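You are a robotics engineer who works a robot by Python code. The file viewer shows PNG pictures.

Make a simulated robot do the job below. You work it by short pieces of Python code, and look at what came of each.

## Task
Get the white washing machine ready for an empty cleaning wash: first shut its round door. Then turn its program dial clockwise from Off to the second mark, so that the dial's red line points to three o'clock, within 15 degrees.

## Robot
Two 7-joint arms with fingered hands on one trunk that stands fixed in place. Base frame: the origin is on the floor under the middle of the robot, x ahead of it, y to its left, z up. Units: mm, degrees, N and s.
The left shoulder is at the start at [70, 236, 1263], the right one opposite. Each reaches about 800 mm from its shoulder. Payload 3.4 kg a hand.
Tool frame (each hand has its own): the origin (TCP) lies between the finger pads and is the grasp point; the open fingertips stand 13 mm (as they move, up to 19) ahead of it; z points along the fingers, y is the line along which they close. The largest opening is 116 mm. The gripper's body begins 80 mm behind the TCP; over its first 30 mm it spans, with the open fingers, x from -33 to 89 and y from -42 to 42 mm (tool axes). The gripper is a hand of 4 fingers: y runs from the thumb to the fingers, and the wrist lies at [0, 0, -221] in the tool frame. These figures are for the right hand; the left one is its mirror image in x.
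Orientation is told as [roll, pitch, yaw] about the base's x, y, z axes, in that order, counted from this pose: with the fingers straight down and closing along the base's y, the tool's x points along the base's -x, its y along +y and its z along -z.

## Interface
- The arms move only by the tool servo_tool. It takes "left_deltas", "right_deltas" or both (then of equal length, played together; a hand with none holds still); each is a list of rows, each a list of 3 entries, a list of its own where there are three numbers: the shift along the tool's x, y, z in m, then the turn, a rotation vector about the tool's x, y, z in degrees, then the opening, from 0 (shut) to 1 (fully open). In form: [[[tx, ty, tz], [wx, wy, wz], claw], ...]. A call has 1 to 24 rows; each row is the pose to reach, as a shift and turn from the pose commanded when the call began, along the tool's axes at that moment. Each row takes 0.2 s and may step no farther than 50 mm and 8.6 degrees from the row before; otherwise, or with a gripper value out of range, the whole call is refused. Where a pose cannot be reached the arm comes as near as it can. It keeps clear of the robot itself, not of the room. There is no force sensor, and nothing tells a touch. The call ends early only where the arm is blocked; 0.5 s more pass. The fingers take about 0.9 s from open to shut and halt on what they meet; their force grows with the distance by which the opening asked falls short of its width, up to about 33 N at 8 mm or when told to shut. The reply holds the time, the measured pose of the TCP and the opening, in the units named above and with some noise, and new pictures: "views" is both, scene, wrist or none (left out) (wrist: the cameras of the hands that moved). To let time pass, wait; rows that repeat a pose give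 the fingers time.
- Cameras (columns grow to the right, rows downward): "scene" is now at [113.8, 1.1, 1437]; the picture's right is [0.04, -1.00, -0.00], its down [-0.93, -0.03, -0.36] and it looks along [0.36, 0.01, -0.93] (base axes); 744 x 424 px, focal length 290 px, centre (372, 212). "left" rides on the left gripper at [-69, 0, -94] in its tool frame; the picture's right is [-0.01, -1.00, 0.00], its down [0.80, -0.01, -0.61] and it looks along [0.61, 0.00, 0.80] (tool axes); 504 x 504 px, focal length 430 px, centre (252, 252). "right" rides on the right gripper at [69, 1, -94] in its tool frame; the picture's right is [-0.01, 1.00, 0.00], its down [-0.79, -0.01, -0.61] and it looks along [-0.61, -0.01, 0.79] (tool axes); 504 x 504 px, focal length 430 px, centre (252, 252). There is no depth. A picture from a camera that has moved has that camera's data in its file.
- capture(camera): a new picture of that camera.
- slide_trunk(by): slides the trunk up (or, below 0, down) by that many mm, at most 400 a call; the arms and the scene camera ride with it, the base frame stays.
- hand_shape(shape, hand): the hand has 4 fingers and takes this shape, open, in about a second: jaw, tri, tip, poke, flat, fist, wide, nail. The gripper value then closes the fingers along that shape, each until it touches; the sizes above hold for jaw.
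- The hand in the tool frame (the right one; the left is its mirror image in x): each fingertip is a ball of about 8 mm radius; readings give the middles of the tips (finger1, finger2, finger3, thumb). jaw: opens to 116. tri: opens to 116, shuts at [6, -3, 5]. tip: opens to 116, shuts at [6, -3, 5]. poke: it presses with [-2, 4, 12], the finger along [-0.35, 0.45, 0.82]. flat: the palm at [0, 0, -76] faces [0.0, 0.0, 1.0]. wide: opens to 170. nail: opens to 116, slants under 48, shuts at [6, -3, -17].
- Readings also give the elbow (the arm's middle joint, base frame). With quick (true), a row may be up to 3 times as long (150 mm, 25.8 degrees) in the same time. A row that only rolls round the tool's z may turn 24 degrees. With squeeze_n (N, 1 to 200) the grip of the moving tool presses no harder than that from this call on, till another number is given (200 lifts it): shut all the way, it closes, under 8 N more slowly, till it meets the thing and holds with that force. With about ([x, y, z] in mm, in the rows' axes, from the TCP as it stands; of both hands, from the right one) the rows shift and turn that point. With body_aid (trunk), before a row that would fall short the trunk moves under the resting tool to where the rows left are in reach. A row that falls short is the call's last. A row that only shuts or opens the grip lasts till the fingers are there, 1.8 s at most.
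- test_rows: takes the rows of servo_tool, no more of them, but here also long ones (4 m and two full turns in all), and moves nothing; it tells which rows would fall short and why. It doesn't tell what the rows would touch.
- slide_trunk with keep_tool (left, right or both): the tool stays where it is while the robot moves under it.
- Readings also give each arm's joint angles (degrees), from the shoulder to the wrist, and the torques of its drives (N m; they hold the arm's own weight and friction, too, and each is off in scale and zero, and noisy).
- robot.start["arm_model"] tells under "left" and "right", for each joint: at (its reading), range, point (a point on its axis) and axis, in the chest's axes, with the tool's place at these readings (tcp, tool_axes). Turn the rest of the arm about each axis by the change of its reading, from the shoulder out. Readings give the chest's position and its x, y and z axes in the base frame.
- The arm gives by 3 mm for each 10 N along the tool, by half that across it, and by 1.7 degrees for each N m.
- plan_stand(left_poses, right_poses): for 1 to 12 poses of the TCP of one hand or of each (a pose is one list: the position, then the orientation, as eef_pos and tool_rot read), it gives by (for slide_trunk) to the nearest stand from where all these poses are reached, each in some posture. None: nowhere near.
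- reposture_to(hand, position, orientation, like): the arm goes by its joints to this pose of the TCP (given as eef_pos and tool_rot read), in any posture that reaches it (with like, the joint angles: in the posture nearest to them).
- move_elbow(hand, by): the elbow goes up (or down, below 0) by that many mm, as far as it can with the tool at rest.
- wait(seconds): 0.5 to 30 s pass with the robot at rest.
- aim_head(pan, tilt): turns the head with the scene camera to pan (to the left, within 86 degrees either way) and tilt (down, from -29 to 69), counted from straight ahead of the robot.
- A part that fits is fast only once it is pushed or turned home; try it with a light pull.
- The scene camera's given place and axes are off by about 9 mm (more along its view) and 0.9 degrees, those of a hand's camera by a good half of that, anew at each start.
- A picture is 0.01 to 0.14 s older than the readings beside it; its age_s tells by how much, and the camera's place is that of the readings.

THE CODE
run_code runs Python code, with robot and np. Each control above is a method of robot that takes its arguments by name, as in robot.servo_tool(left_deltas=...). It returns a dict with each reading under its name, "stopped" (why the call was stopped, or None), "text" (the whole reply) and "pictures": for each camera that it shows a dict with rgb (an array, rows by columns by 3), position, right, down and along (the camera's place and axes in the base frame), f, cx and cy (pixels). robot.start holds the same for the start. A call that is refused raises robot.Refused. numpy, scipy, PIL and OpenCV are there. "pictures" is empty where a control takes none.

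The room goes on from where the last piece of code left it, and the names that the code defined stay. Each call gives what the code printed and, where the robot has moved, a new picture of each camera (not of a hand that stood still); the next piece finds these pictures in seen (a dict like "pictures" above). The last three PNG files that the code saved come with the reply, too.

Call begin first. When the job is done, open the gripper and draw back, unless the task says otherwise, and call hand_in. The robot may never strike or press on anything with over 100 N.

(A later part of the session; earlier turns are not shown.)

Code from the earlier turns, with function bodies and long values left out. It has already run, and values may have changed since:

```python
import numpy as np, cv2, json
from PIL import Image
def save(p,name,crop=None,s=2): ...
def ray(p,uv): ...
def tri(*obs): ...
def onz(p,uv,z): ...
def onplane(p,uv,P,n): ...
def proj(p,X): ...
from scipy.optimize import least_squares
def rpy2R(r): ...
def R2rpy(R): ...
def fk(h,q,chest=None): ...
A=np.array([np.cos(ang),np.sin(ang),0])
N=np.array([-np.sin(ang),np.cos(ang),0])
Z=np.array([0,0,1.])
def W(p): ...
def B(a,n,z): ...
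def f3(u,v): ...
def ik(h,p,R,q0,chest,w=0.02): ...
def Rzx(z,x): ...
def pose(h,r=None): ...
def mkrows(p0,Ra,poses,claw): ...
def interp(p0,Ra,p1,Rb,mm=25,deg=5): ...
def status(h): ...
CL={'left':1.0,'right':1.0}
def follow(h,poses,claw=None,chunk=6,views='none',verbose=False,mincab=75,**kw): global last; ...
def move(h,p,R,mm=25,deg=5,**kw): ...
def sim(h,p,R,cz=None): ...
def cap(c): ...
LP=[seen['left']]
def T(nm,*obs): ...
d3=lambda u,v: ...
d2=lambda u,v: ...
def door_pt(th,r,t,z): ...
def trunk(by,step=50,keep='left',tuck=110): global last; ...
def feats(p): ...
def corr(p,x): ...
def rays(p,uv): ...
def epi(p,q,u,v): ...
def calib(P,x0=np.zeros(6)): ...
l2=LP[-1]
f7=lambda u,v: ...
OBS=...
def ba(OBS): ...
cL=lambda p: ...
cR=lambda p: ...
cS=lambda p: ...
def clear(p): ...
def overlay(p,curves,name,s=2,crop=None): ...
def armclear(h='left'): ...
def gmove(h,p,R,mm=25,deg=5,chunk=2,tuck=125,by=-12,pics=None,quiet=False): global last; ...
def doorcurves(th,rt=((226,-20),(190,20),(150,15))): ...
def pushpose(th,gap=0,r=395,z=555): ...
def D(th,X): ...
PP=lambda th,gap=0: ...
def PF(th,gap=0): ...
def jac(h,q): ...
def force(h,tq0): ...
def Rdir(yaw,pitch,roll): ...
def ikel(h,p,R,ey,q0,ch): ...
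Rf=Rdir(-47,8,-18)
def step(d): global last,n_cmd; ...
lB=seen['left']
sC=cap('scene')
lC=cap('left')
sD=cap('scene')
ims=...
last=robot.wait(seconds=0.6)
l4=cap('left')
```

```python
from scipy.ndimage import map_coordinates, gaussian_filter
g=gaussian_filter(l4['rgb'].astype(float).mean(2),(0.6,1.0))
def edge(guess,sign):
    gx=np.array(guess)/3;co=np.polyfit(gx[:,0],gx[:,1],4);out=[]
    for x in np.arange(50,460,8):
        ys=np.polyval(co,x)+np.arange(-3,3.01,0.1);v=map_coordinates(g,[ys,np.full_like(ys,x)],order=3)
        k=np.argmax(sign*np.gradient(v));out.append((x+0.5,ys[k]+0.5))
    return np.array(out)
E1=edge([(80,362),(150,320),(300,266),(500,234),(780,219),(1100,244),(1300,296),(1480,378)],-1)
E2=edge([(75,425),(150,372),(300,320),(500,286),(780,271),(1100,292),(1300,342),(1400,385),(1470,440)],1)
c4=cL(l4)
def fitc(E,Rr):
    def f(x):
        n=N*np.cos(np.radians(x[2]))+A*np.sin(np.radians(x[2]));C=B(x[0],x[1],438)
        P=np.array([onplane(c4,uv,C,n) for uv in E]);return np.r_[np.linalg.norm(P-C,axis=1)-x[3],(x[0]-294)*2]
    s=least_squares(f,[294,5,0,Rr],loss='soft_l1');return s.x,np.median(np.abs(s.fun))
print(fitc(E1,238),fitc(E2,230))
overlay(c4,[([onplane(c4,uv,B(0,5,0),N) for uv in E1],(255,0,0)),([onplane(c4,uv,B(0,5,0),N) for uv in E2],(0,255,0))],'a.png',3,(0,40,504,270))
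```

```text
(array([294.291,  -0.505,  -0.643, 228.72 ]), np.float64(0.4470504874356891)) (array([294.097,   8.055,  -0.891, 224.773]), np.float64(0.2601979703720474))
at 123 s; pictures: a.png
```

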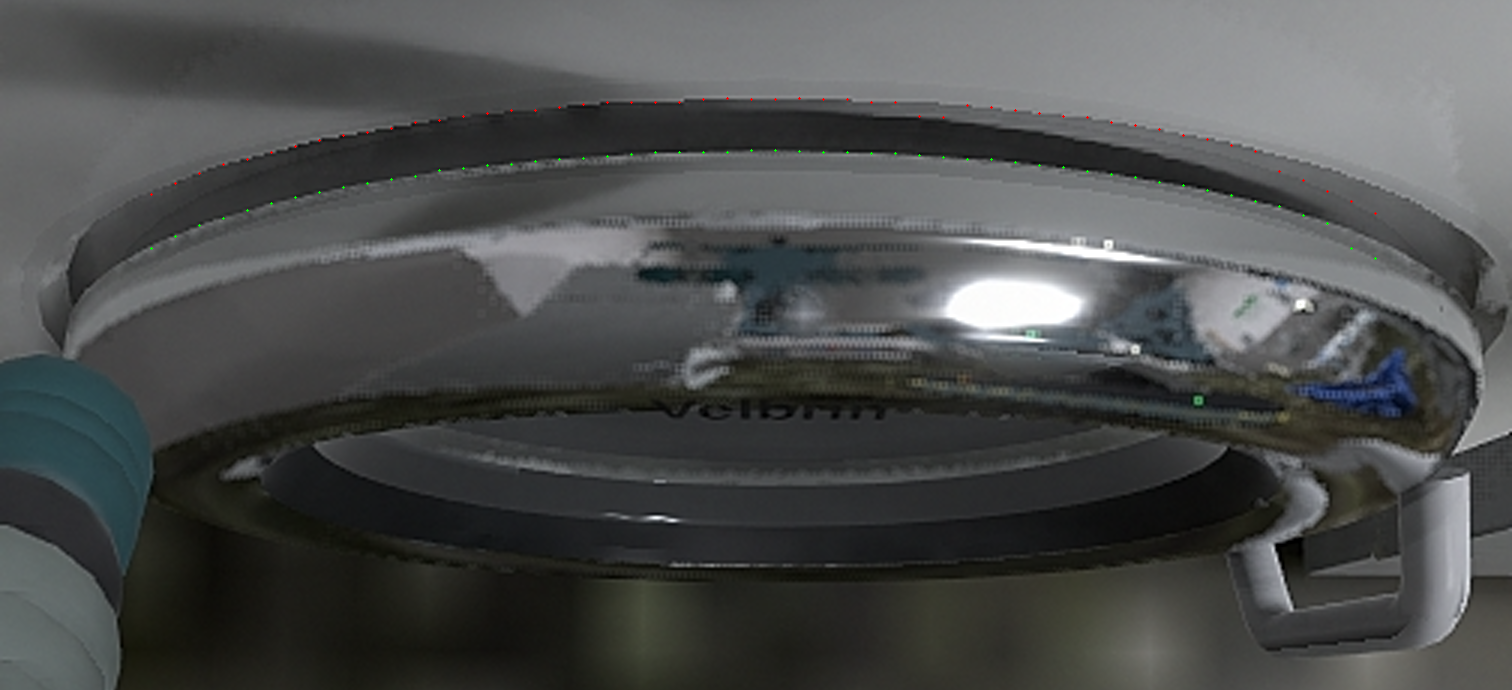

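```python
YAW=-44.9
gmove('left',B(295,100,778),Rdir(YAW,20,0),mm=15,quiet=True,pics=LP)
trunk(-70,step=40,keep='left')
gmove('left',B(295,95,776),Rdir(YAW,0,0),mm=15,quiet=True,pics=LP)
last=robot.wait(seconds=0.5)
l5=cap('left');save(l5,'a.png',(130,30,380,280),5)
```

```text
left tcp [655.1, -83.3, 778.0] W [295.3 100.6 778. ] rot [-0.3, -70.1, -44.5] gap 116.0 
   q [44.1, 5.3, -39.7, 80.6, 37.1, -41.8, 85.2] tq [7.45, -2.87, 6.24, 3.54, 0.01, 0.94, -0.26] 
   elbow [276.4, 244.6, 766.1] [126. 600.] wrist [374. 311.] cz 945.5 stopped None
 cz 910.9 el [285.8, 244.0, 739.8] [126. 593.] [654.6, -84.6, 777.9] None
 cz 877.7 el [293.9, 237.3, 718.6] [133. 582.] [654.4, -84.9, 778.4] None
left tcp [654.4, -84.9, 778.4] W [293.6  99.9 778.4] rot [-0.1, -70.0, -44.6] gap 116.0 
   q [50.6, 4.1, -37.5, 83.5, 37.2, -50.4, 88.9] tq [7.51, -3.5, 6.11, 3.05, -0.06, 0.96, -0.24] 
   elbow [293.9, 237.3, 718.6] [133. 582.] wrist [375. 310.] cz 877.7 stopped None
right tcp [405.4, -269.7, 979.7] W [-13.5 142.7 979.7] rot [174.1, 26.5, 0.7] gap 116.0 
   q [-4.3, -9.2, 15.7, 138.2, -42.5, 30.8, 140.6] tq [4.05, -0.66, -0.55, 3.92, 0.18, 0.21, -0.02] 
   elbow [78.0, -199.4, 605.7] [608. 422.] wrist [663. 196.] cz 877.7 stopped None
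left tcp [658.3, -86.5, 775.9] W [295.3  96.1 775.9] rot [-30.3, -89.8, -14.6] gap 116.0 
   q [41.4, 5.7, -38.1, 82.6, 42.8, -22.5, 78.4] tq [7.06, -2.75, 5.64, 3.45, 0.07, 0.96, -0.22] 
   elbow [267.5, 244.2, 689.4] [128. 606.] wrist [366. 319.] cz 877.7 stopped None
at 132 s; pictures: scene, right, left, a.png
```

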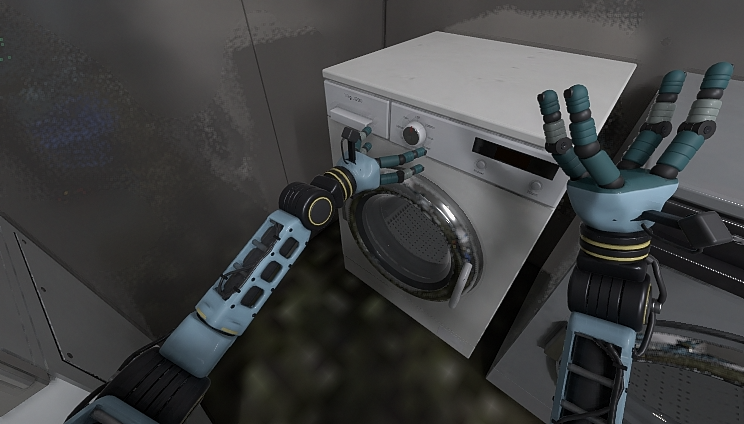

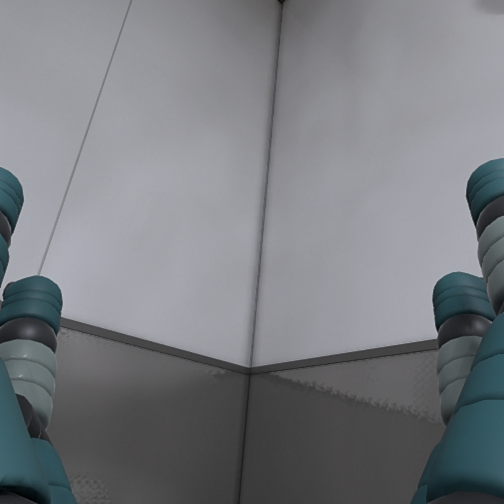

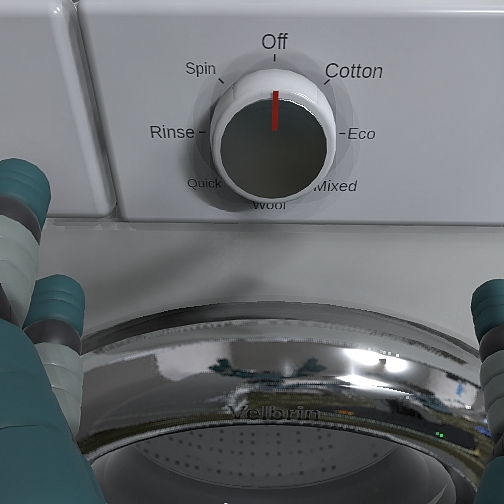

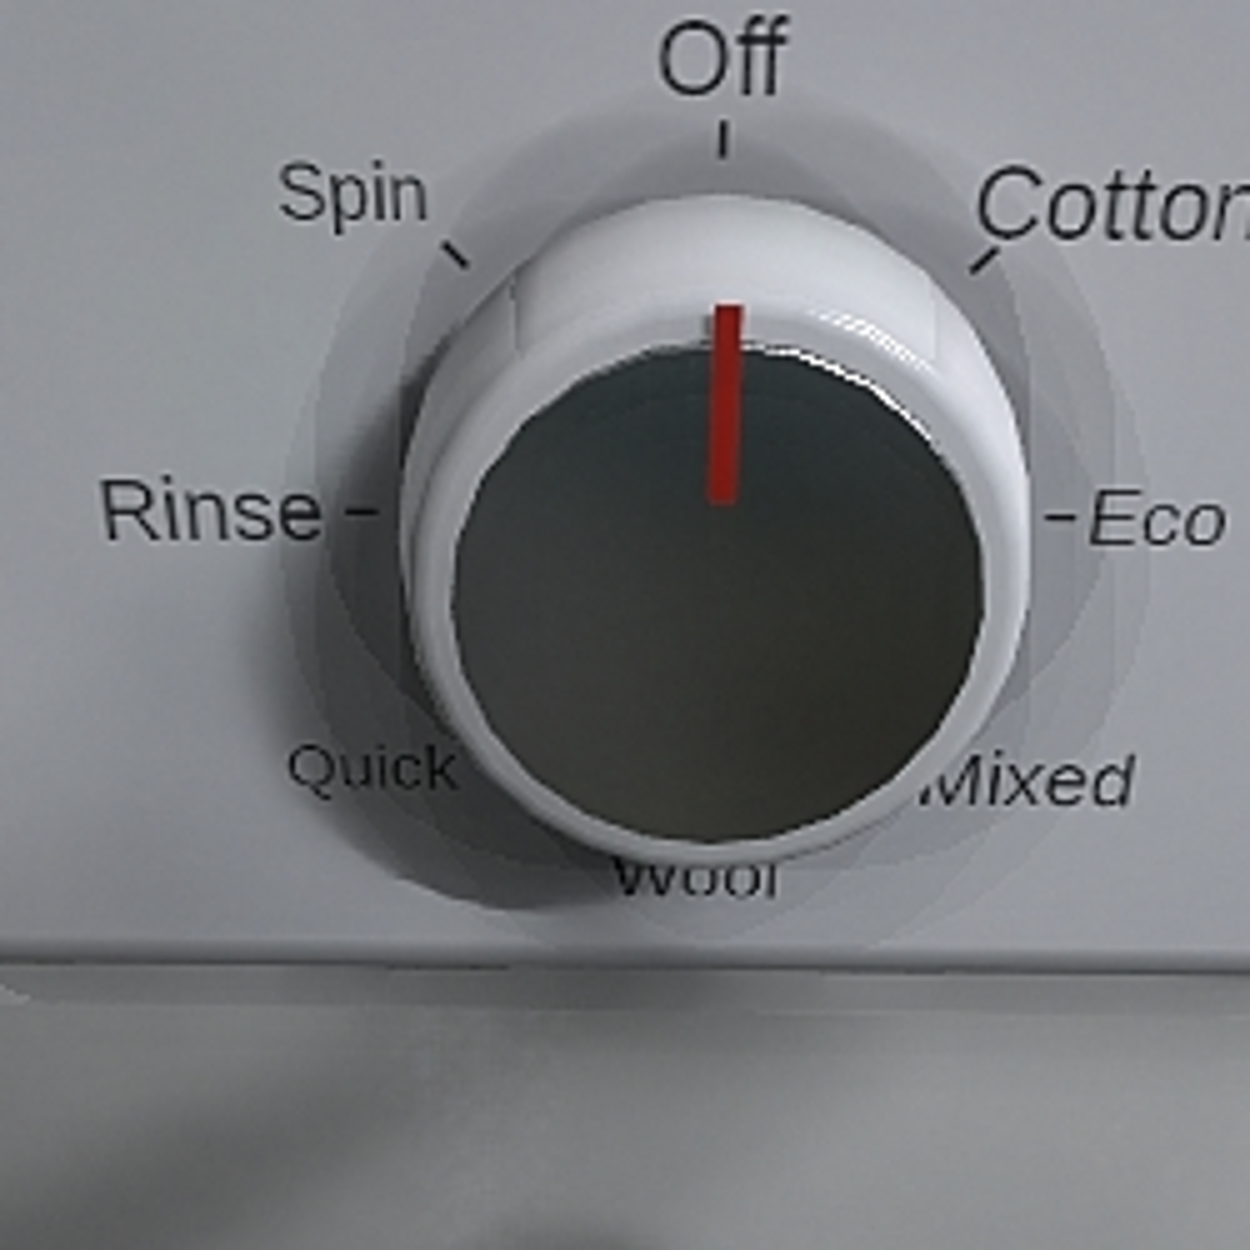

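```python
RP=[]
for rl in (0,45,90,0,-45):
    ok=gmove('left',B(295,80,776),Rdir(YAW,0,rl),mm=10,deg=7.5,chunk=3,quiet=True,tuck=110)
    if not ok: break
    last=robot.wait(seconds=0.5);RP.append(cap('left'))
Image.fromarray(np.vstack([np.hstack([RP[i]['rgb'] for i in (0,1)]),np.hstack([RP[i]['rgb'] for i in (2,4)])]).astype(np.uint8)).resize((1512,1512),Image.BICUBIC).save('a.png')
```

```text
left tcp [669.8, -100.0, 777.1] W [294.   78.4 777.1] rot [127.3, -89.7, -172.6] gap 116.0 
   q [44.6, 4.2, -40.0, 77.5, 45.7, -20.1, 76.4] tq [7.7, -4.3, 6.13, 3.48, -0.06, 0.87, -0.18] 
   elbow [276.9, 238.0, 698.8] [133. 595.] wrist [381. 303.] cz 877.7 stopped None
left tcp [671.3, -98.3, 775.8] W [296.3  78.5 775.8] rot [90.0, -44.9, -134.8] gap 116.0 
   q [52.0, 11.0, -52.6, 77.2, 33.9, -14.1, 56.6] tq [8.32, -2.03, 7.53, 2.89, 0.01, 0.97, -0.16] 
   elbow [295.4, 267.0, 722.9] [103. 603.] wrist [382. 303.] cz 877.7 stopped None
left tcp [670.1, -97.5, 774.7] W [296.   79.9 774.7] rot [89.9, -0.1, -134.8] gap 116.0 
   q [53.3, 12.2, -54.7, 77.8, 30.4, -13.9, 17.5] tq [8.26, -2.05, 8.19, 2.52, -0.19, 0.9, -0.22] 
   elbow [300.2, 272.1, 725.3] [ 98. 603.] wrist [380. 304.] cz 875.6 stopped None
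left tcp [668.6, -98.3, 775.6] W [294.4  80.4 775.6] rot [-36.8, -89.8, -8.6] gap 116.0 
   q [36.9, -8.8, -22.5, 77.6, 47.0, -30.7, 54.5] tq [6.82, -5.79, 2.84, 4.04, 0.2, 0.74, -0.16] 
   elbow [249.7, 179.2, 677.1] [195. 572.] wrist [381. 304.] cz 876.0 stopped None
left tcp [667.8, -100.7, 776.4] W [292.1  79.3 776.4] rot [-90.4, -45.2, 45.5] gap 116.0 
   q [35.4, -11.6, -19.7, 77.9, 45.7, -31.9, 96.5] tq [6.9, -6.26, 2.02, 3.84, 0.24, 0.83, -0.17] 
   elbow [246.0, 172.4, 673.1] [202. 570.] wrist [381. 304.] cz 875.3 stopped None
at 152 s; pictures: scene, left, a.png
```

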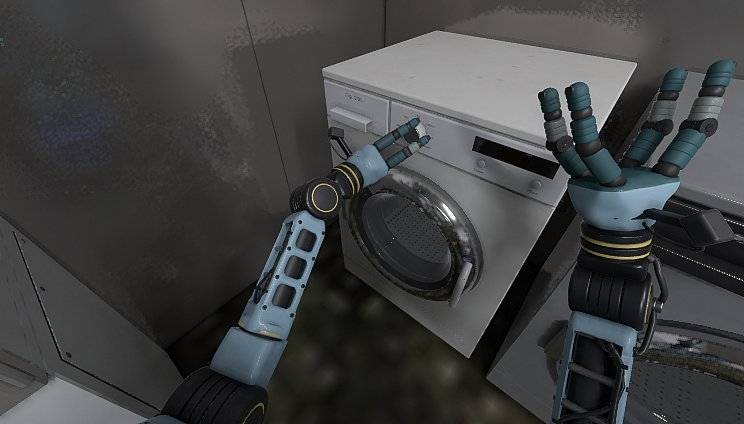

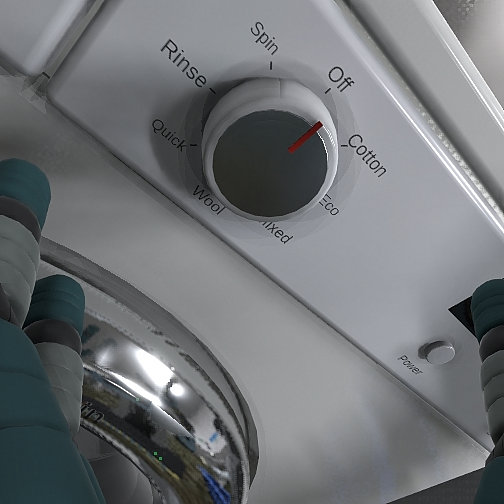

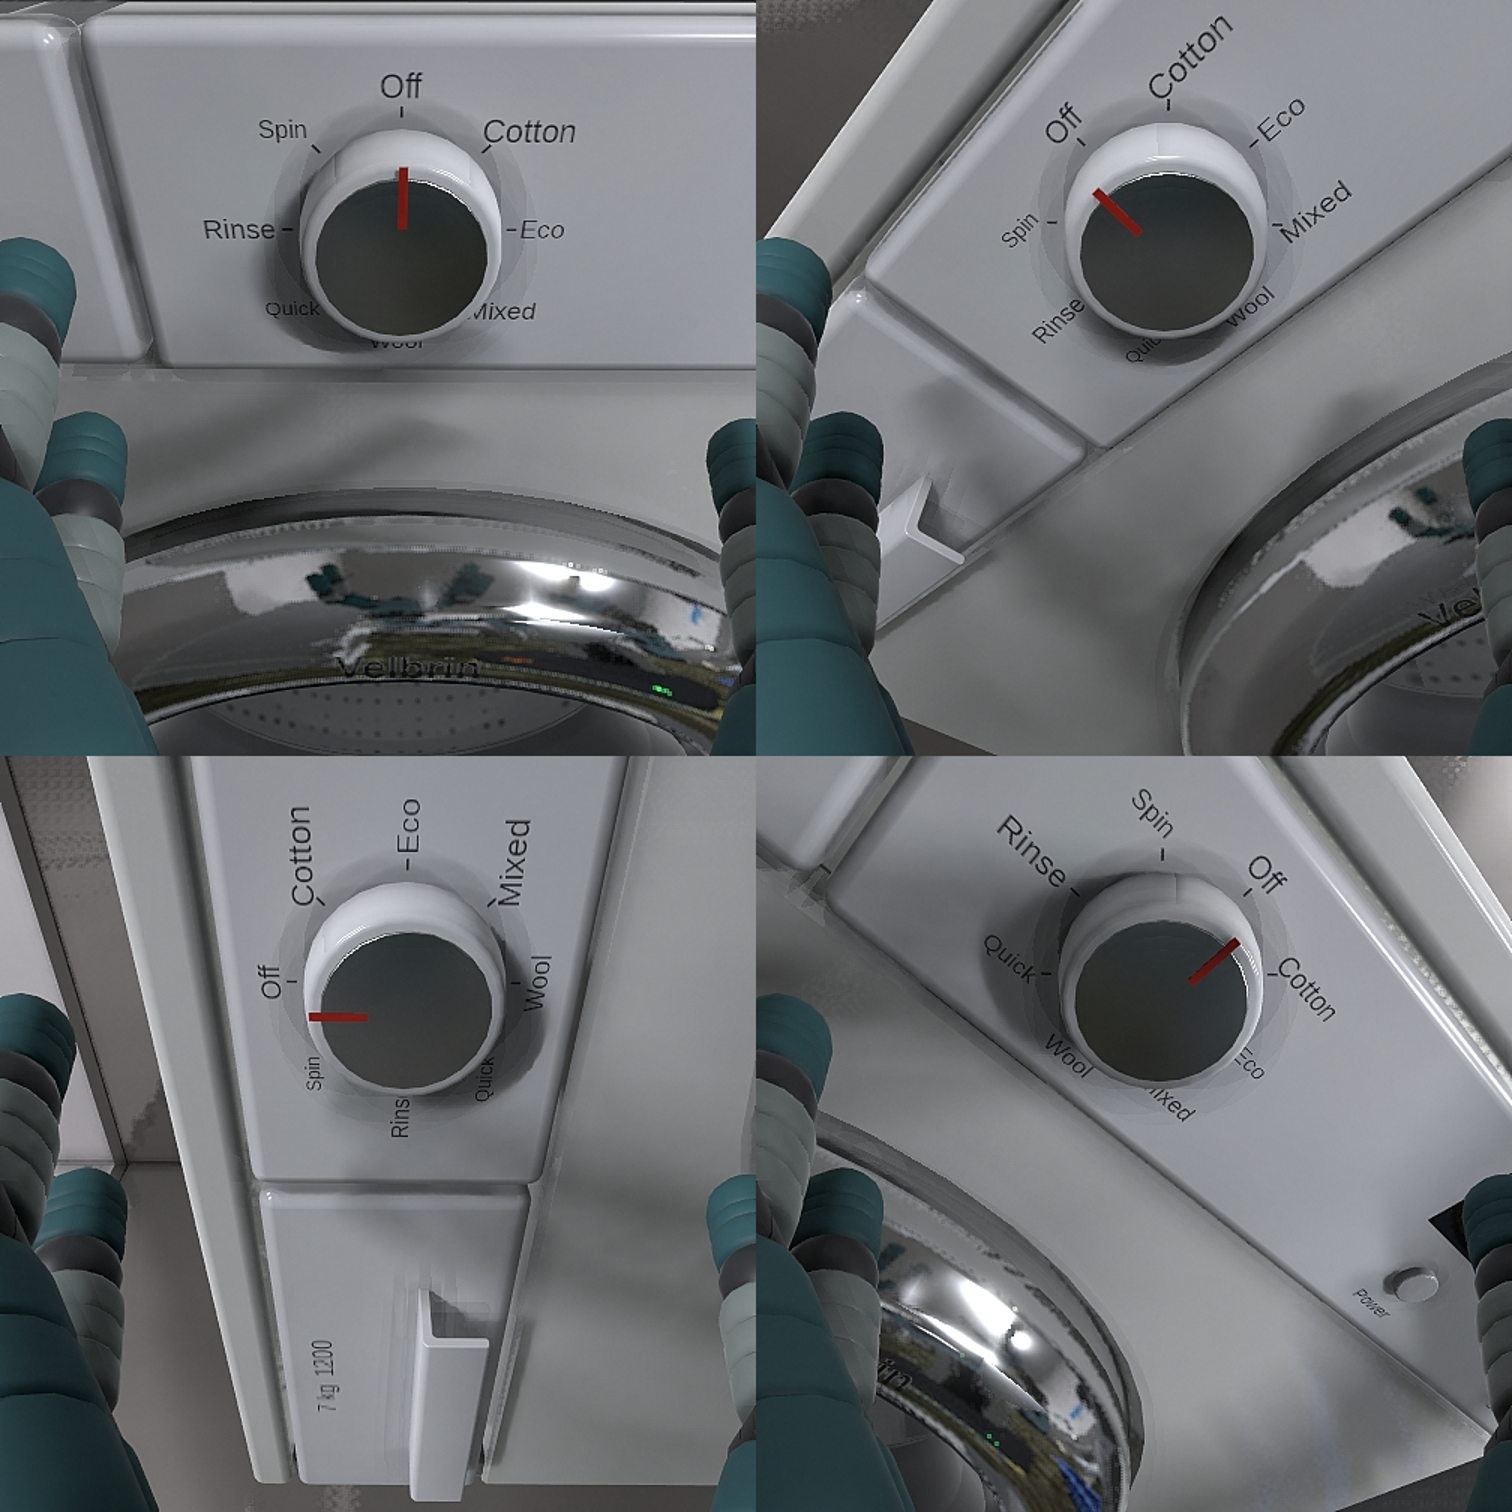

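```python
def q4(k,u,v): return ((u-756*(k%2))/1.5,(v-756*(k//2))/1.5)
V=[RP[0],RP[1],RP[2],RP[4]]
def ob(*l): return [('L',V[k],q4(k,u,v)) for k,u,v in l]
f5=lambda u,v:(130+u/5,30+v/5)
O2=dict(OBS)
O2['mOff']=ob((0,402,112),(1,1081,143),(2,291,982),(3,1248,892))+[('L',l5,f5(723,140)),('L',l2,d3(1397,339))]
O2['mCot']=ob((0,486,150),(1,1169,104),(2,320,902),(3,1272,974))+[('L',l5,f5(985,261))]
O2['mEco']=ob((0,511,230),(1,1254,143),(2,409,865))+[('L',l5,f5(1060,518))]
O2['mSpin']=ob((0,316,149),(1,1052,222),(3,1163,854))+[('L',l5,f5(455,254)),('L',l2,d3(1280,346))]
O2['mRinse']=ob((0,287,229),(3,1075,892))+[('L',l5,f5(362,511)),('L',l2,d3(1208,406))]
O2['redtop']=OBS['redtop']+ob((0,404,168),(1,1096,190),(2,309,1017),(3,1238,941))+[('L',l5,f5(729,305))]
O2['redbot']=OBS['redbot']+ob((0,402,229),(1,1140,234),(2,368,1018),(3,1191,982))+[('L',l5,f5(722,504))]
CX,PT=ba(O2)
```

```text
rms 1.1422668152019706 [ 0.101 -1.007 -0.245 -5.347 -3.615 -2.21 ] [ 1.091  0.153  0.433 -0.32  -3.125 -0.1  ] [-0.858 -0.777  0.249  0.462  1.322  0.135]
br [ 509.9 -362.4   19.3] [-3.9  3.3 19.3]
dryer [ 443.4 -400.2   19.8] [-77.8  22.9  19.8]
redtop [ 706.6 -134.8  800.3] [296.   27.8 800.3]
redbot [ 706.5 -134.8  785.7] [295.8  27.8 785.7]
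Off [ 721.3 -149.   812.6] [296.5   7.3 812.6]
Cotton [ 699.  -171.   802.3] [265.1   7.3 802.3]
drawer [793.7 -41.2 743.3] [423.6  33.4 743.3]
drawer2 [878.5  44.8 766.9] [544.4  35.4 766.9]
slottop [780.9 -99.8 828.1] [373.4   0.7 828.1]
slotbot [777.9 -97.1 729. ] [373.2   4.7 729. ]
ringmark [ 641.1 -234.5  241.2] [179.3   2.6 241.2]
panelL [925.4  58.2 735.5] [587.3  12.1 735.5]
power [ 610.1 -258.3  760.9] [140.5   7.2 760.9]
start [ 535.8 -332.7  759.8] [ 35.4   6.3 759.8]
panelR [ 512.6 -367.9  721.3] [ -5.8  -2.5 721.3]
disp [ 629.  -242.2  812.3] [165.2   5.6 812.3]
cab [304.5 392.   12.4] [378.3 685.3  12.4]
hinge [900.1  39.1 473.3] [555.8  16.2 473.3]
mOff [ 721.4 -149.2  807. ] [296.3   7.1 807. ]
mCot [ 706.1 -164.8  797.9] [274.5   6.7 797.9]
mEco [ 699.8 -171.4  776. ] [265.4   6.4 776. ]
mSpin [ 736.4 -133.7  798.1] [317.9   7.6 798.1]
mRinse [ 743.4 -128.1  776. ] [326.9   6.8 776. ]
at 152 s; pictures: none, as the robot has not moved
```

```python
DC=lambda n:B(296.2,n,776)
for c in (0.35,0.55):
    CL['left']=c
    last=robot.servo_tool(left_deltas=[[[0,0,0],[0,0,0],c]]*3,views='none');print(c,last['left_finger_gap'],last['left_fingertips'])
Rg=Rdir(YAW,0,-30)
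gmove('left',DC(48),Rg,mm=10,deg=5,quiet=True)
p0,Ra=pose('left')
print(robot.test_rows(left_deltas=mkrows(p0,Ra,[(DC(23),Rdir(YAW,0,r)) for r in range(-30,76,15)],0.5))['text'].split('\n')[0])
```

```text
0.35 40.4 [[-18.8, 28.3, 5.3], [18.9, 28.3, 4.9], [19.0, -27.3, 4.6], [-17.9, -28.3, 4.4]]
0.55 63.2 [[-18.4, 39.5, 4.6], [18.7, 38.8, 5.0], [18.6, -39.9, 4.9], [-18.5, -39.2, 4.7]]
left tcp [690.6, -121.8, 775.8] W [293.6  48.2 775.8] rot [-90.3, -60.1, 45.2] gap 63.2 
   q [43.7, -10.4, -25.4, 66.4, 51.1, -25.0, 82.5] tq [8.26, -4.77, 2.71, 3.83, 0.07, 0.78, -0.27] 
   elbow [274.1, 175.7, 698.1] [195. 552.] wrist [413. 272.] cz 875.3 stopped None
every row is in reach
at 157 s; pictures: scene, left
```

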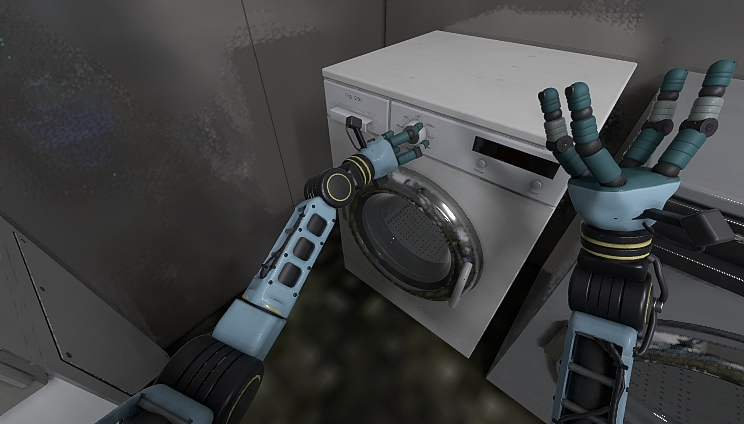

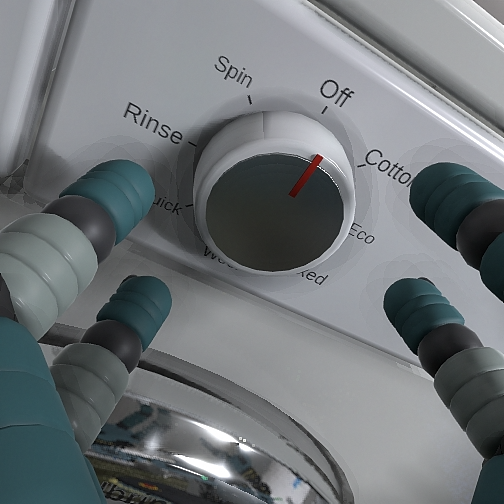

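```python
move('left',DC(36),Rg,mm=5)
move('left',DC(26),Rg,mm=4)
for i in range(3):
    p0,Ra=pose('left');e=DC(24)-p0
    if np.linalg.norm(e)<0.9: break
    follow('left',[(p0+0.7*e,Rg)]);print(W(last['left_eef_pos']))
status('left')
l6=cap('left');overlay(cL(l6),[([DC(27)+22.3*(A*np.cos(f)+Z*np.sin(f)) for f in np.linspace(0,6.28,60)],(255,255,0))],'a.png',2)
```

```text
left tcp [702.8, -128.9, 775.6] W [297.3  34.6 775.6] rot [-90.0, -60.2, 45.5] gap 63.2 
   q [46.4, -11.8, -25.5, 61.6, 52.5, -23.1, 80.9] tq [8.41, -5.82, 3.28, 3.92, 0.1, 0.8, -0.16] 
   elbow [280.4, 166.6, 710.2] [204. 541.] wrist [425. 260.] cz 875.3 stopped None
left tcp [706.9, -134.4, 775.9] W [296.4  27.8 775.9] rot [-89.8, -60.0, 44.9] gap 63.2 
   q [48.6, -12.2, -26.0, 58.2, 55.9, -22.3, 78.4] tq [8.44, -5.88, 2.99, 4.07, 0.21, 0.84, -0.28] 
   elbow [283.3, 164.8, 719.7] [205. 538.] wrist [431. 252.] cz 875.3 stopped None
[293.526  24.907 776.6  ]
[297.843  24.45  776.6  ]
[297.706  24.024 777.   ]
left tcp [710.5, -136.2, 777.0] W [297.7  24.  777. ] rot [-90.4, -59.6, 45.9] gap 63.2 
   q [49.4, -12.9, -25.9, 56.4, 56.8, -21.2, 77.6] tq [8.0, -5.71, 3.19, 4.36, 0.09, 0.79, -0.18] 
   elbow [287.5, 164.8, 726.7] [205. 535.] wrist [436. 248.] cz 875.3 stopped None
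at 161 s; pictures: scene, left, a.png
```

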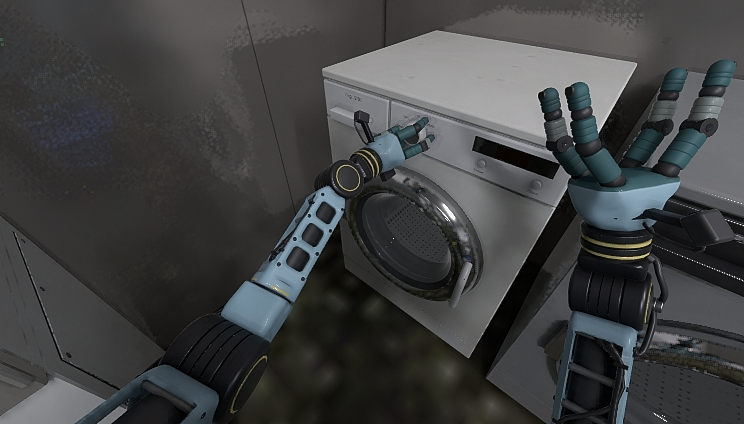

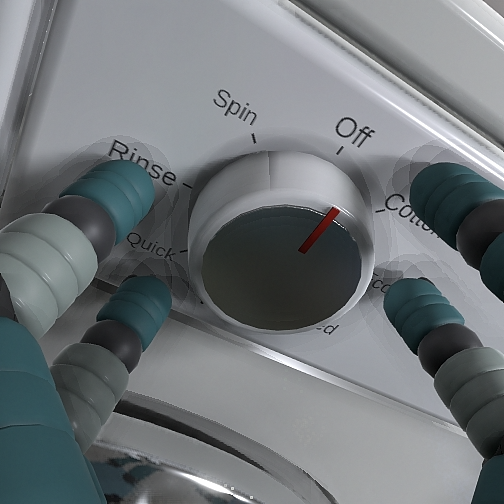

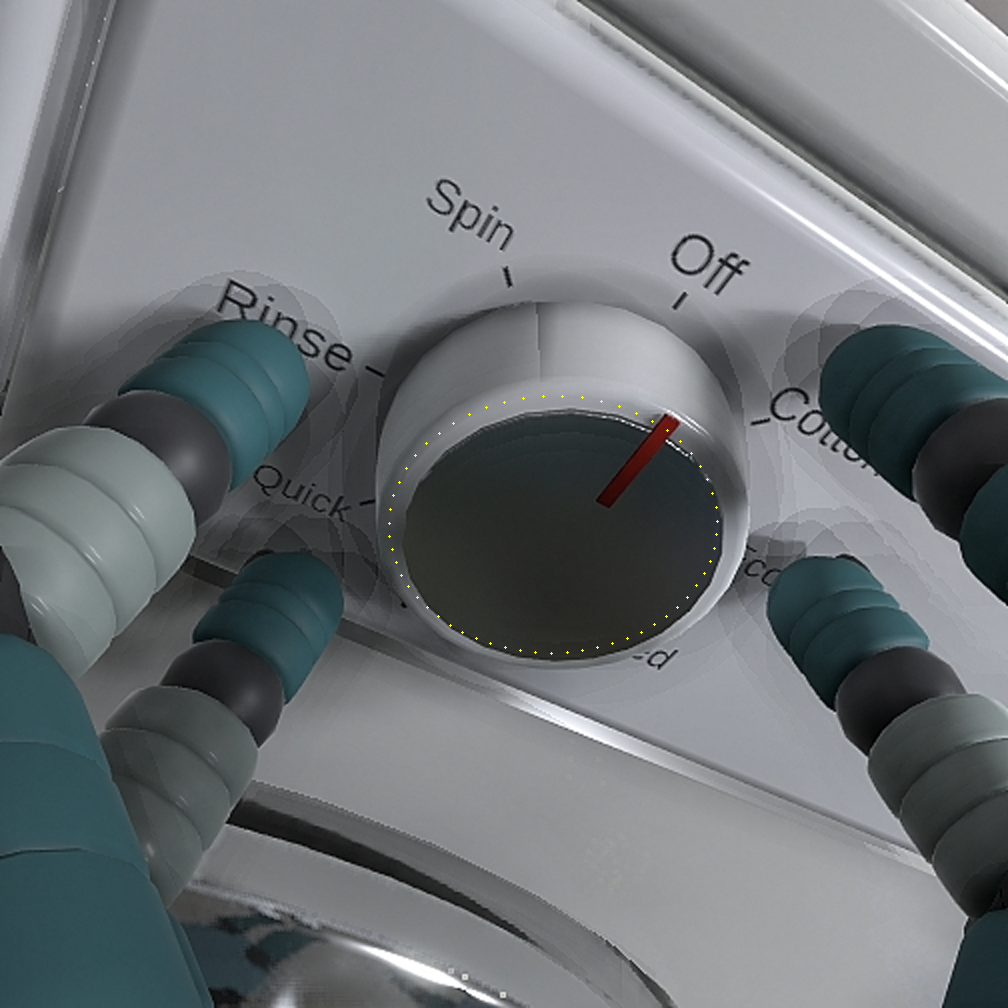

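```python
last=robot.servo_tool(left_deltas=[[[0,0,0],[0,0,0],0.0]],squeeze_n=14,views='none');CL['left']=0.0
last=robot.wait(seconds=0.5)
status('left');print(last['left_fingertips']);g1=cap('left')
if 30<last['left_finger_gap']<50:
    last=robot.servo_tool(left_deltas=[[[0,0,0],[0,0,float(a)],0.0] for a in np.arange(3,45.1,3)],views='none')
    status('left');print(last['left_fingertips'],armclear())
save(g1,'a.png',None,2)
```

```text
left tcp [710.8, -136.2, 776.8] W [297.9  23.8 776.8] rot [-90.3, -59.7, 45.7] gap 31.8 
   q [49.5, -12.8, -25.9, 56.2, 57.2, -21.2, 77.3] tq [7.13, -2.77, 3.78, 2.87, -0.09, 0.63, -0.19] 
   elbow [287.5, 164.8, 726.7] [205. 535.] wrist [436. 248.] cz 875.3 stopped None
[[-18.7, 22.5, 4.9], [18.4, 23.6, 3.7], [18.9, -23.4, 3.8], [-18.6, -22.4, 4.4]]
left tcp [710.0, -137.8, 777.7] W [296.2  23.2 777.7] rot [90.9, -75.6, -135.6] gap 31.3 
   q [54.8, -5.1, -41.7, 56.1, 61.0, -13.8, 46.4] tq [7.68, -1.69, 6.08, 1.91, -0.19, 0.74, -0.22] 
   elbow [303.4, 192.8, 737.8] [178. 544.] wrist [437. 247.] cz 875.3 stopped None
[[-18.7, 22.5, 4.9], [18.4, 23.6, 3.7], [18.9, -23.4, 3.8], [-18.6, -22.4, 4.4]] 178
at 168 s; pictures: scene, left, a.png
```

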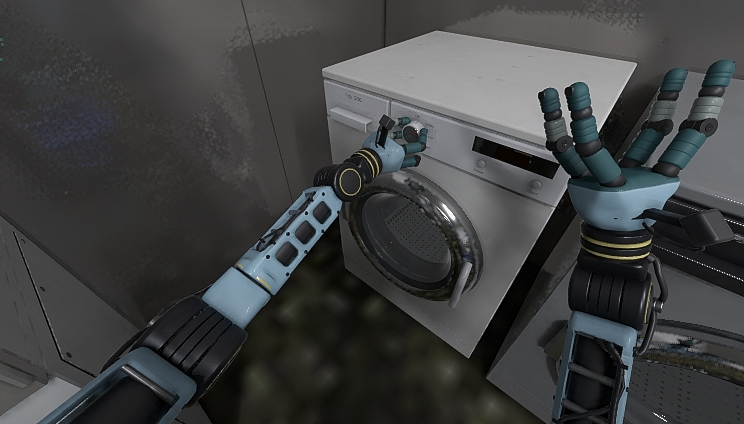

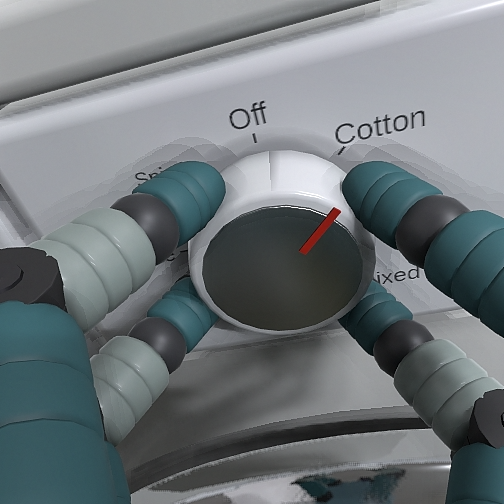

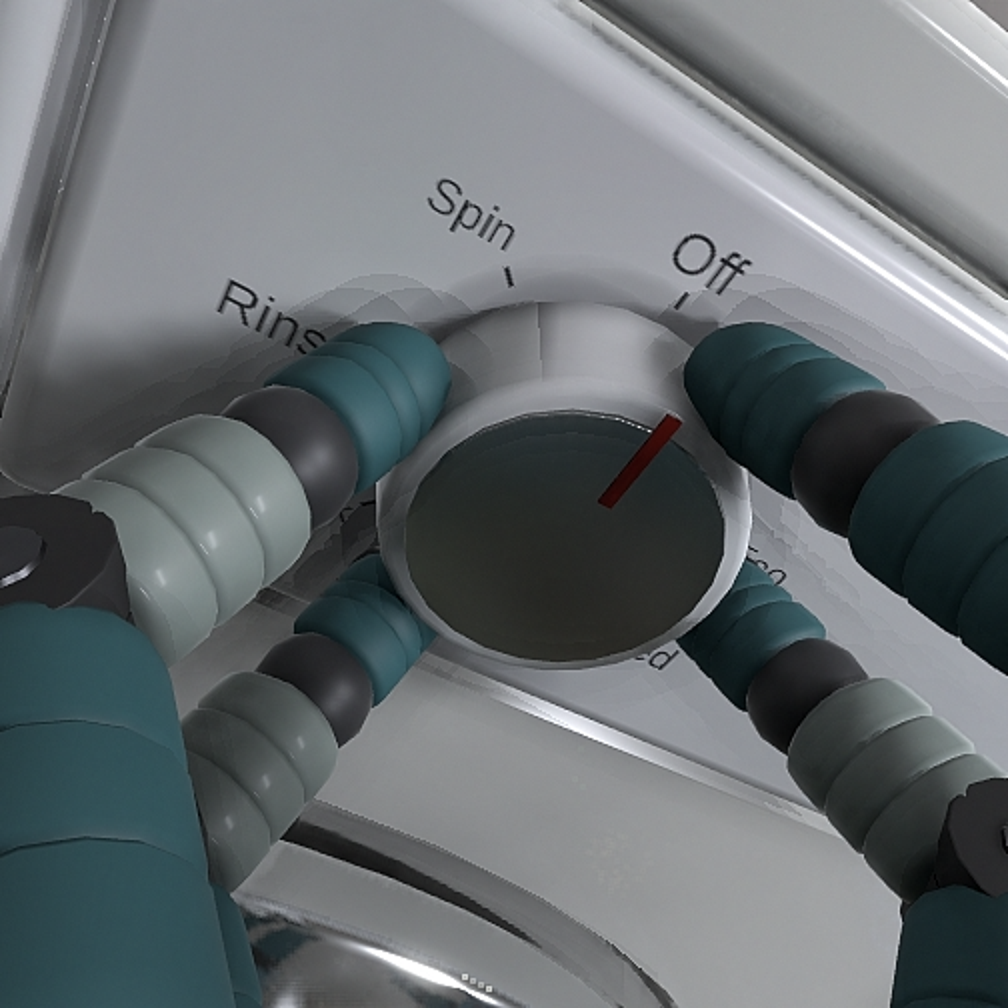

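```python
last=robot.servo_tool(left_deltas=[[[0,0,0],[0,0,float(a)],0.0] for a in np.arange(3,45.1,3)],views='none')
status('left');print(last['left_fingertips'],armclear())
def dial_angle(p):
    im=p['rgb'].astype(float);m=(im[...,0]>im[...,1]*1.8+10)&(im[...,0]>im[...,2]*1.8+10)
    c=cL(p);ys,xs=np.nonzero(m);P=np.array([W(onplane(c,(x+.5,y+.5),DC(27.6),N)) for x,y in zip(xs,ys)])
    Q=np.c_[296.2-P[:,0],P[:,2]-776];Q=Q[np.linalg.norm(Q,axis=1)<32]
    mu=Q.mean(0);v=np.linalg.svd(Q-mu)[2][0];v=v*np.sign(v@mu)
    return len(Q),round(float(np.degrees(np.arctan2(*v))),1),round(float(np.degrees(np.arctan2(*mu))),1)
print('start',dial_angle(g1),'now',dial_angle(cap('left')))
```

```text
left tcp [708.5, -137.1, 776.8] W [295.6  24.8 776.8] rot [90.3, -30.3, -135.0] gap 31.3 
   q [62.5, 1.3, -59.1, 56.0, 53.1, -6.1, 27.7] tq [8.37, 3.1, 8.41, -0.08, -0.16, 0.54, -0.2] 
   elbow [320.8, 217.5, 761.8] [156. 549.] wrist [436. 248.] cz 875.1 stopped None
[[-18.7, 22.5, 4.9], [18.4, 23.6, 3.7], [18.9, -23.4, 3.8], [-18.6, -22.4, 4.4]] 155
start (434, -0.3, 7.8) now (466, 89.0, 96.7)
at 171 s; pictures: scene, left
```

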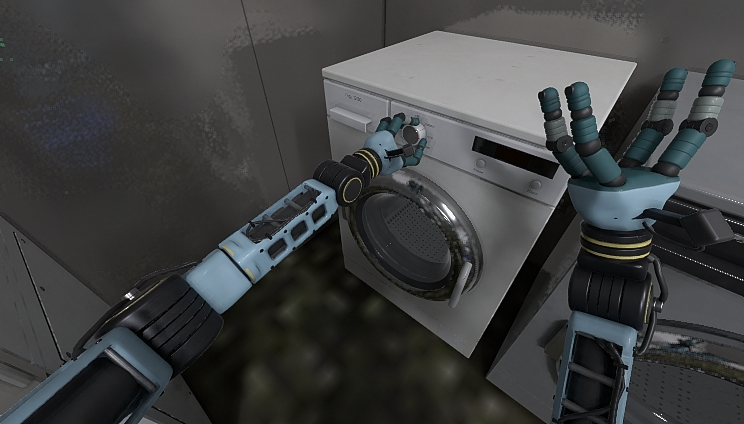

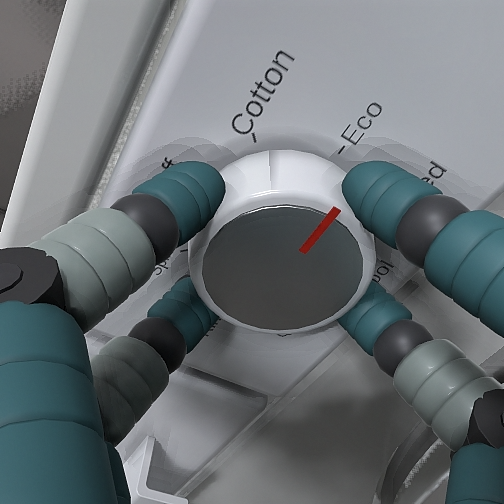

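```python
CL['left']=0.58
last=robot.servo_tool(left_deltas=[[[0,0,0],[0,0,0],0.58]]*3,views='none');print(last['left_finger_gap'])
if last['left_finger_gap']>55:
    p0,Ra=pose('left');move('left',p0+36*N,Ra,mm=6)
    CL['left']=1.0
    gmove('left',DC(75),Rdir(YAW,0,0),mm=10,deg=7,quiet=True)
    gmove('left',DC(105),Rdir(YAW,0,0),mm=10,deg=7,quiet=True)
    last=robot.wait(seconds=1.5)
    l7=cap('left');print(dial_angle(l7));save(l7,'a.png',(130,20,400,260),4)
```

```text
67.6
left tcp [685.1, -109.9, 778.1] W [298.   60.6 778.1] rot [90.0, -30.3, -134.8] gap 67.6 
   q [52.6, 5.9, -49.1, 71.1, 42.6, -14.4, 29.2] tq [7.89, -2.88, 7.37, 3.44, 0.03, 0.9, -0.17] 
   elbow [299.2, 244.9, 720.4] [125. 584.] wrist [400. 284.] cz 875.1 stopped None
left tcp [673.7, -101.5, 776.8] W [295.8  74.6 776.8] rot [91.3, -89.5, -136.4] gap 115.6 
   q [39.5, -5.4, -27.4, 76.1, 47.6, -27.2, 59.3] tq [7.18, -5.42, 3.69, 4.0, 0.2, 0.77, -0.2] 
   elbow [261.9, 198.3, 682.5] [174. 577.] wrist [386. 299.] cz 875.1 stopped None
left tcp [651.3, -78.9, 774.6] W [295.6 106.4 774.6] rot [66.1, -89.7, -110.7] gap 115.6 
   q [33.8, -3.0, -25.8, 85.6, 44.0, -30.7, 62.5] tq [6.65, -4.1, 3.23, 4.16, 0.17, 0.91, -0.24] 
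   elbow [243.2, 209.7, 662.1] [167. 598.] wrist [356. 329.] cz 875.1 stopped None
(173, 89.5, 84.4)
at 183 s; pictures: scene, left, a.png
```

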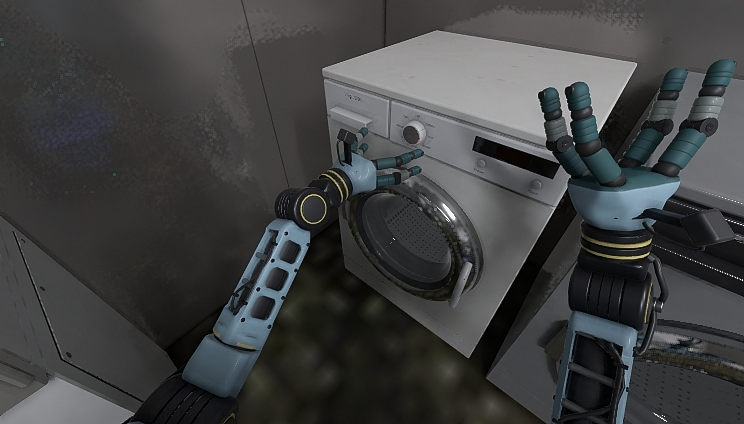

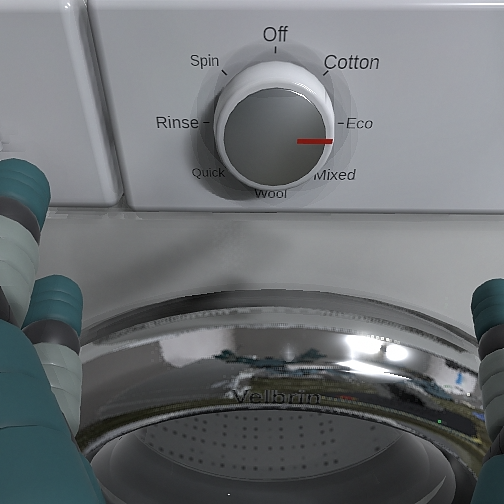

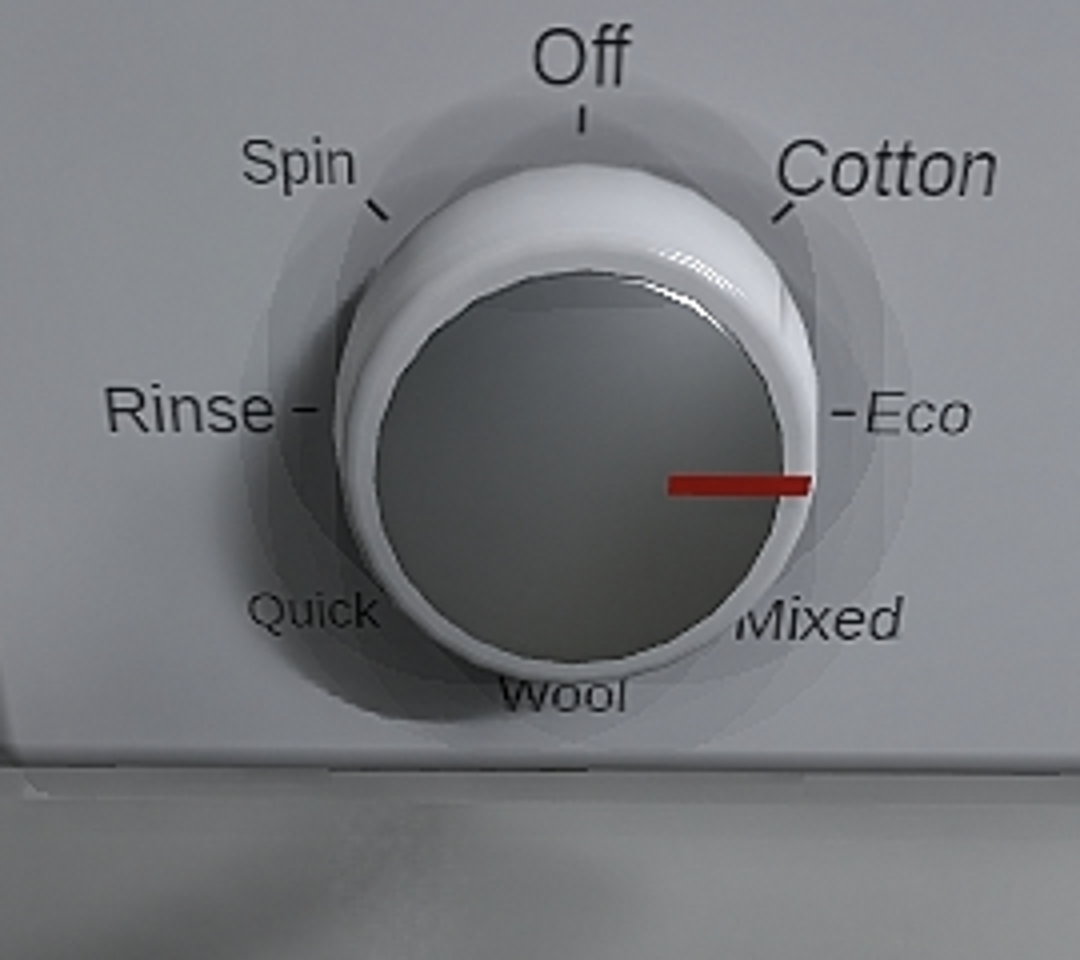

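```python
trunk(70,step=70,keep='left')
ok=gmove('left',B(285,110,790),Rdir(-45.5,50,0),mm=20,quiet=True)
last=robot.wait(seconds=0.6);l8=cap('left')
Image.fromarray(np.vstack([l4['rgb'][:280],l8['rgb'][:280]]).astype(np.uint8)).resize((1008,1120),Image.BICUBIC).save('a.png')
if ok:
    trunk(120,step=60,keep='left')
    ok=gmove('left',B(270,200,850),Rdir(-42,22,0),mm=20,quiet=True)
    last=robot.wait(seconds=1);print(armclear())
```

```text
cz 944.9 el [236.6, 230.9, 724.8] [149. 618.] [650.9, -80.1, 774.0] None
left tcp [650.9, -80.1, 774.0] W [294.5 105.8 774. ] rot [78.7, -89.8, -123.3] gap 115.6 
   q [31.9, 2.4, -33.0, 78.7, 59.0, -18.5, 51.3] tq [6.98, -3.45, 4.21, 3.96, 0.16, 0.77, -0.2] 
   elbow [236.6, 230.9, 724.8] [149. 618.] wrist [355. 330.] cz 944.9 stopped None
right tcp [406.6, -268.9, 1047.7] W [ -12.1  142.4 1047.7] rot [174.1, 26.5, 0.7] gap 116.0 
   q [-4.3, -9.2, 15.7, 138.3, -42.6, 30.6, 140.7] tq [4.07, -0.54, -0.44, 4.02, 0.11, 0.15, 0.0] 
   elbow [78.5, -198.8, 674.4] [607. 422.] wrist [662. 197.] cz 944.9 stopped None
left tcp [642.8, -82.7, 789.9] W [286.9 109.6 789.9] rot [-0.2, -40.3, -45.4] gap 115.6 
   q [58.7, -10.5, -28.5, 65.1, 28.7, -80.8, 81.5] tq [8.68, -4.06, 3.86, 3.49, 0.08, 0.69, -0.22] 
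   elbow [311.6, 174.6, 828.8] [197. 525.] wrist [428. 276.] cz 944.9 stopped None
 cz 1007.3 el [298.9, 178.0, 865.9] [192. 537.] [642.9, -83.0, 789.8] None
 cz 1064.6 el [282.8, 176.4, 905.2] [194. 549.] [641.5, -82.8, 789.0] None
left tcp [641.5, -82.8, 789.0] W [285.9 110.5 789. ] rot [-0.1, -40.1, -45.5] gap 115.6 
   q [48.1, -9.2, -31.6, 60.1, 26.8, -66.4, 77.0] tq [8.16, -5.43, 3.91, 3.92, 0.03, 0.59, -0.17] 
   elbow [282.8, 176.4, 905.2] [194. 549.] wrist [430. 274.] cz 1064.6 stopped None
right tcp [406.7, -269.8, 1168.2] W [ -12.6  141.7 1168.2] rot [174.2, 26.6, 0.8] gap 116.0 
   q [-4.2, -8.9, 15.5, 138.4, -42.6, 30.2, 140.8] tq [4.69, 0.08, -0.8, 4.35, 0.05, 0.06, 0.02] 
   elbow [79.7, -199.7, 789.6] [607. 421.] wrist [663. 226.] cz 1064.6 stopped None
left tcp [567.7, -29.0, 851.4] W [271.  200.6 851.4] rot [0.2, -68.1, -41.9] gap 115.6 
   q [17.1, 6.4, -27.8, 107.3, 25.8, -51.4, 80.0] tq [4.65, -3.77, 3.16, 3.93, -0.01, 0.9, -0.17] 
   elbow [176.0, 253.0, 813.0] [163. 676.] wrist [288. 415.] cz 1066.0 stopped None
160
at 197 s; pictures: scene, right, left, a.png
```

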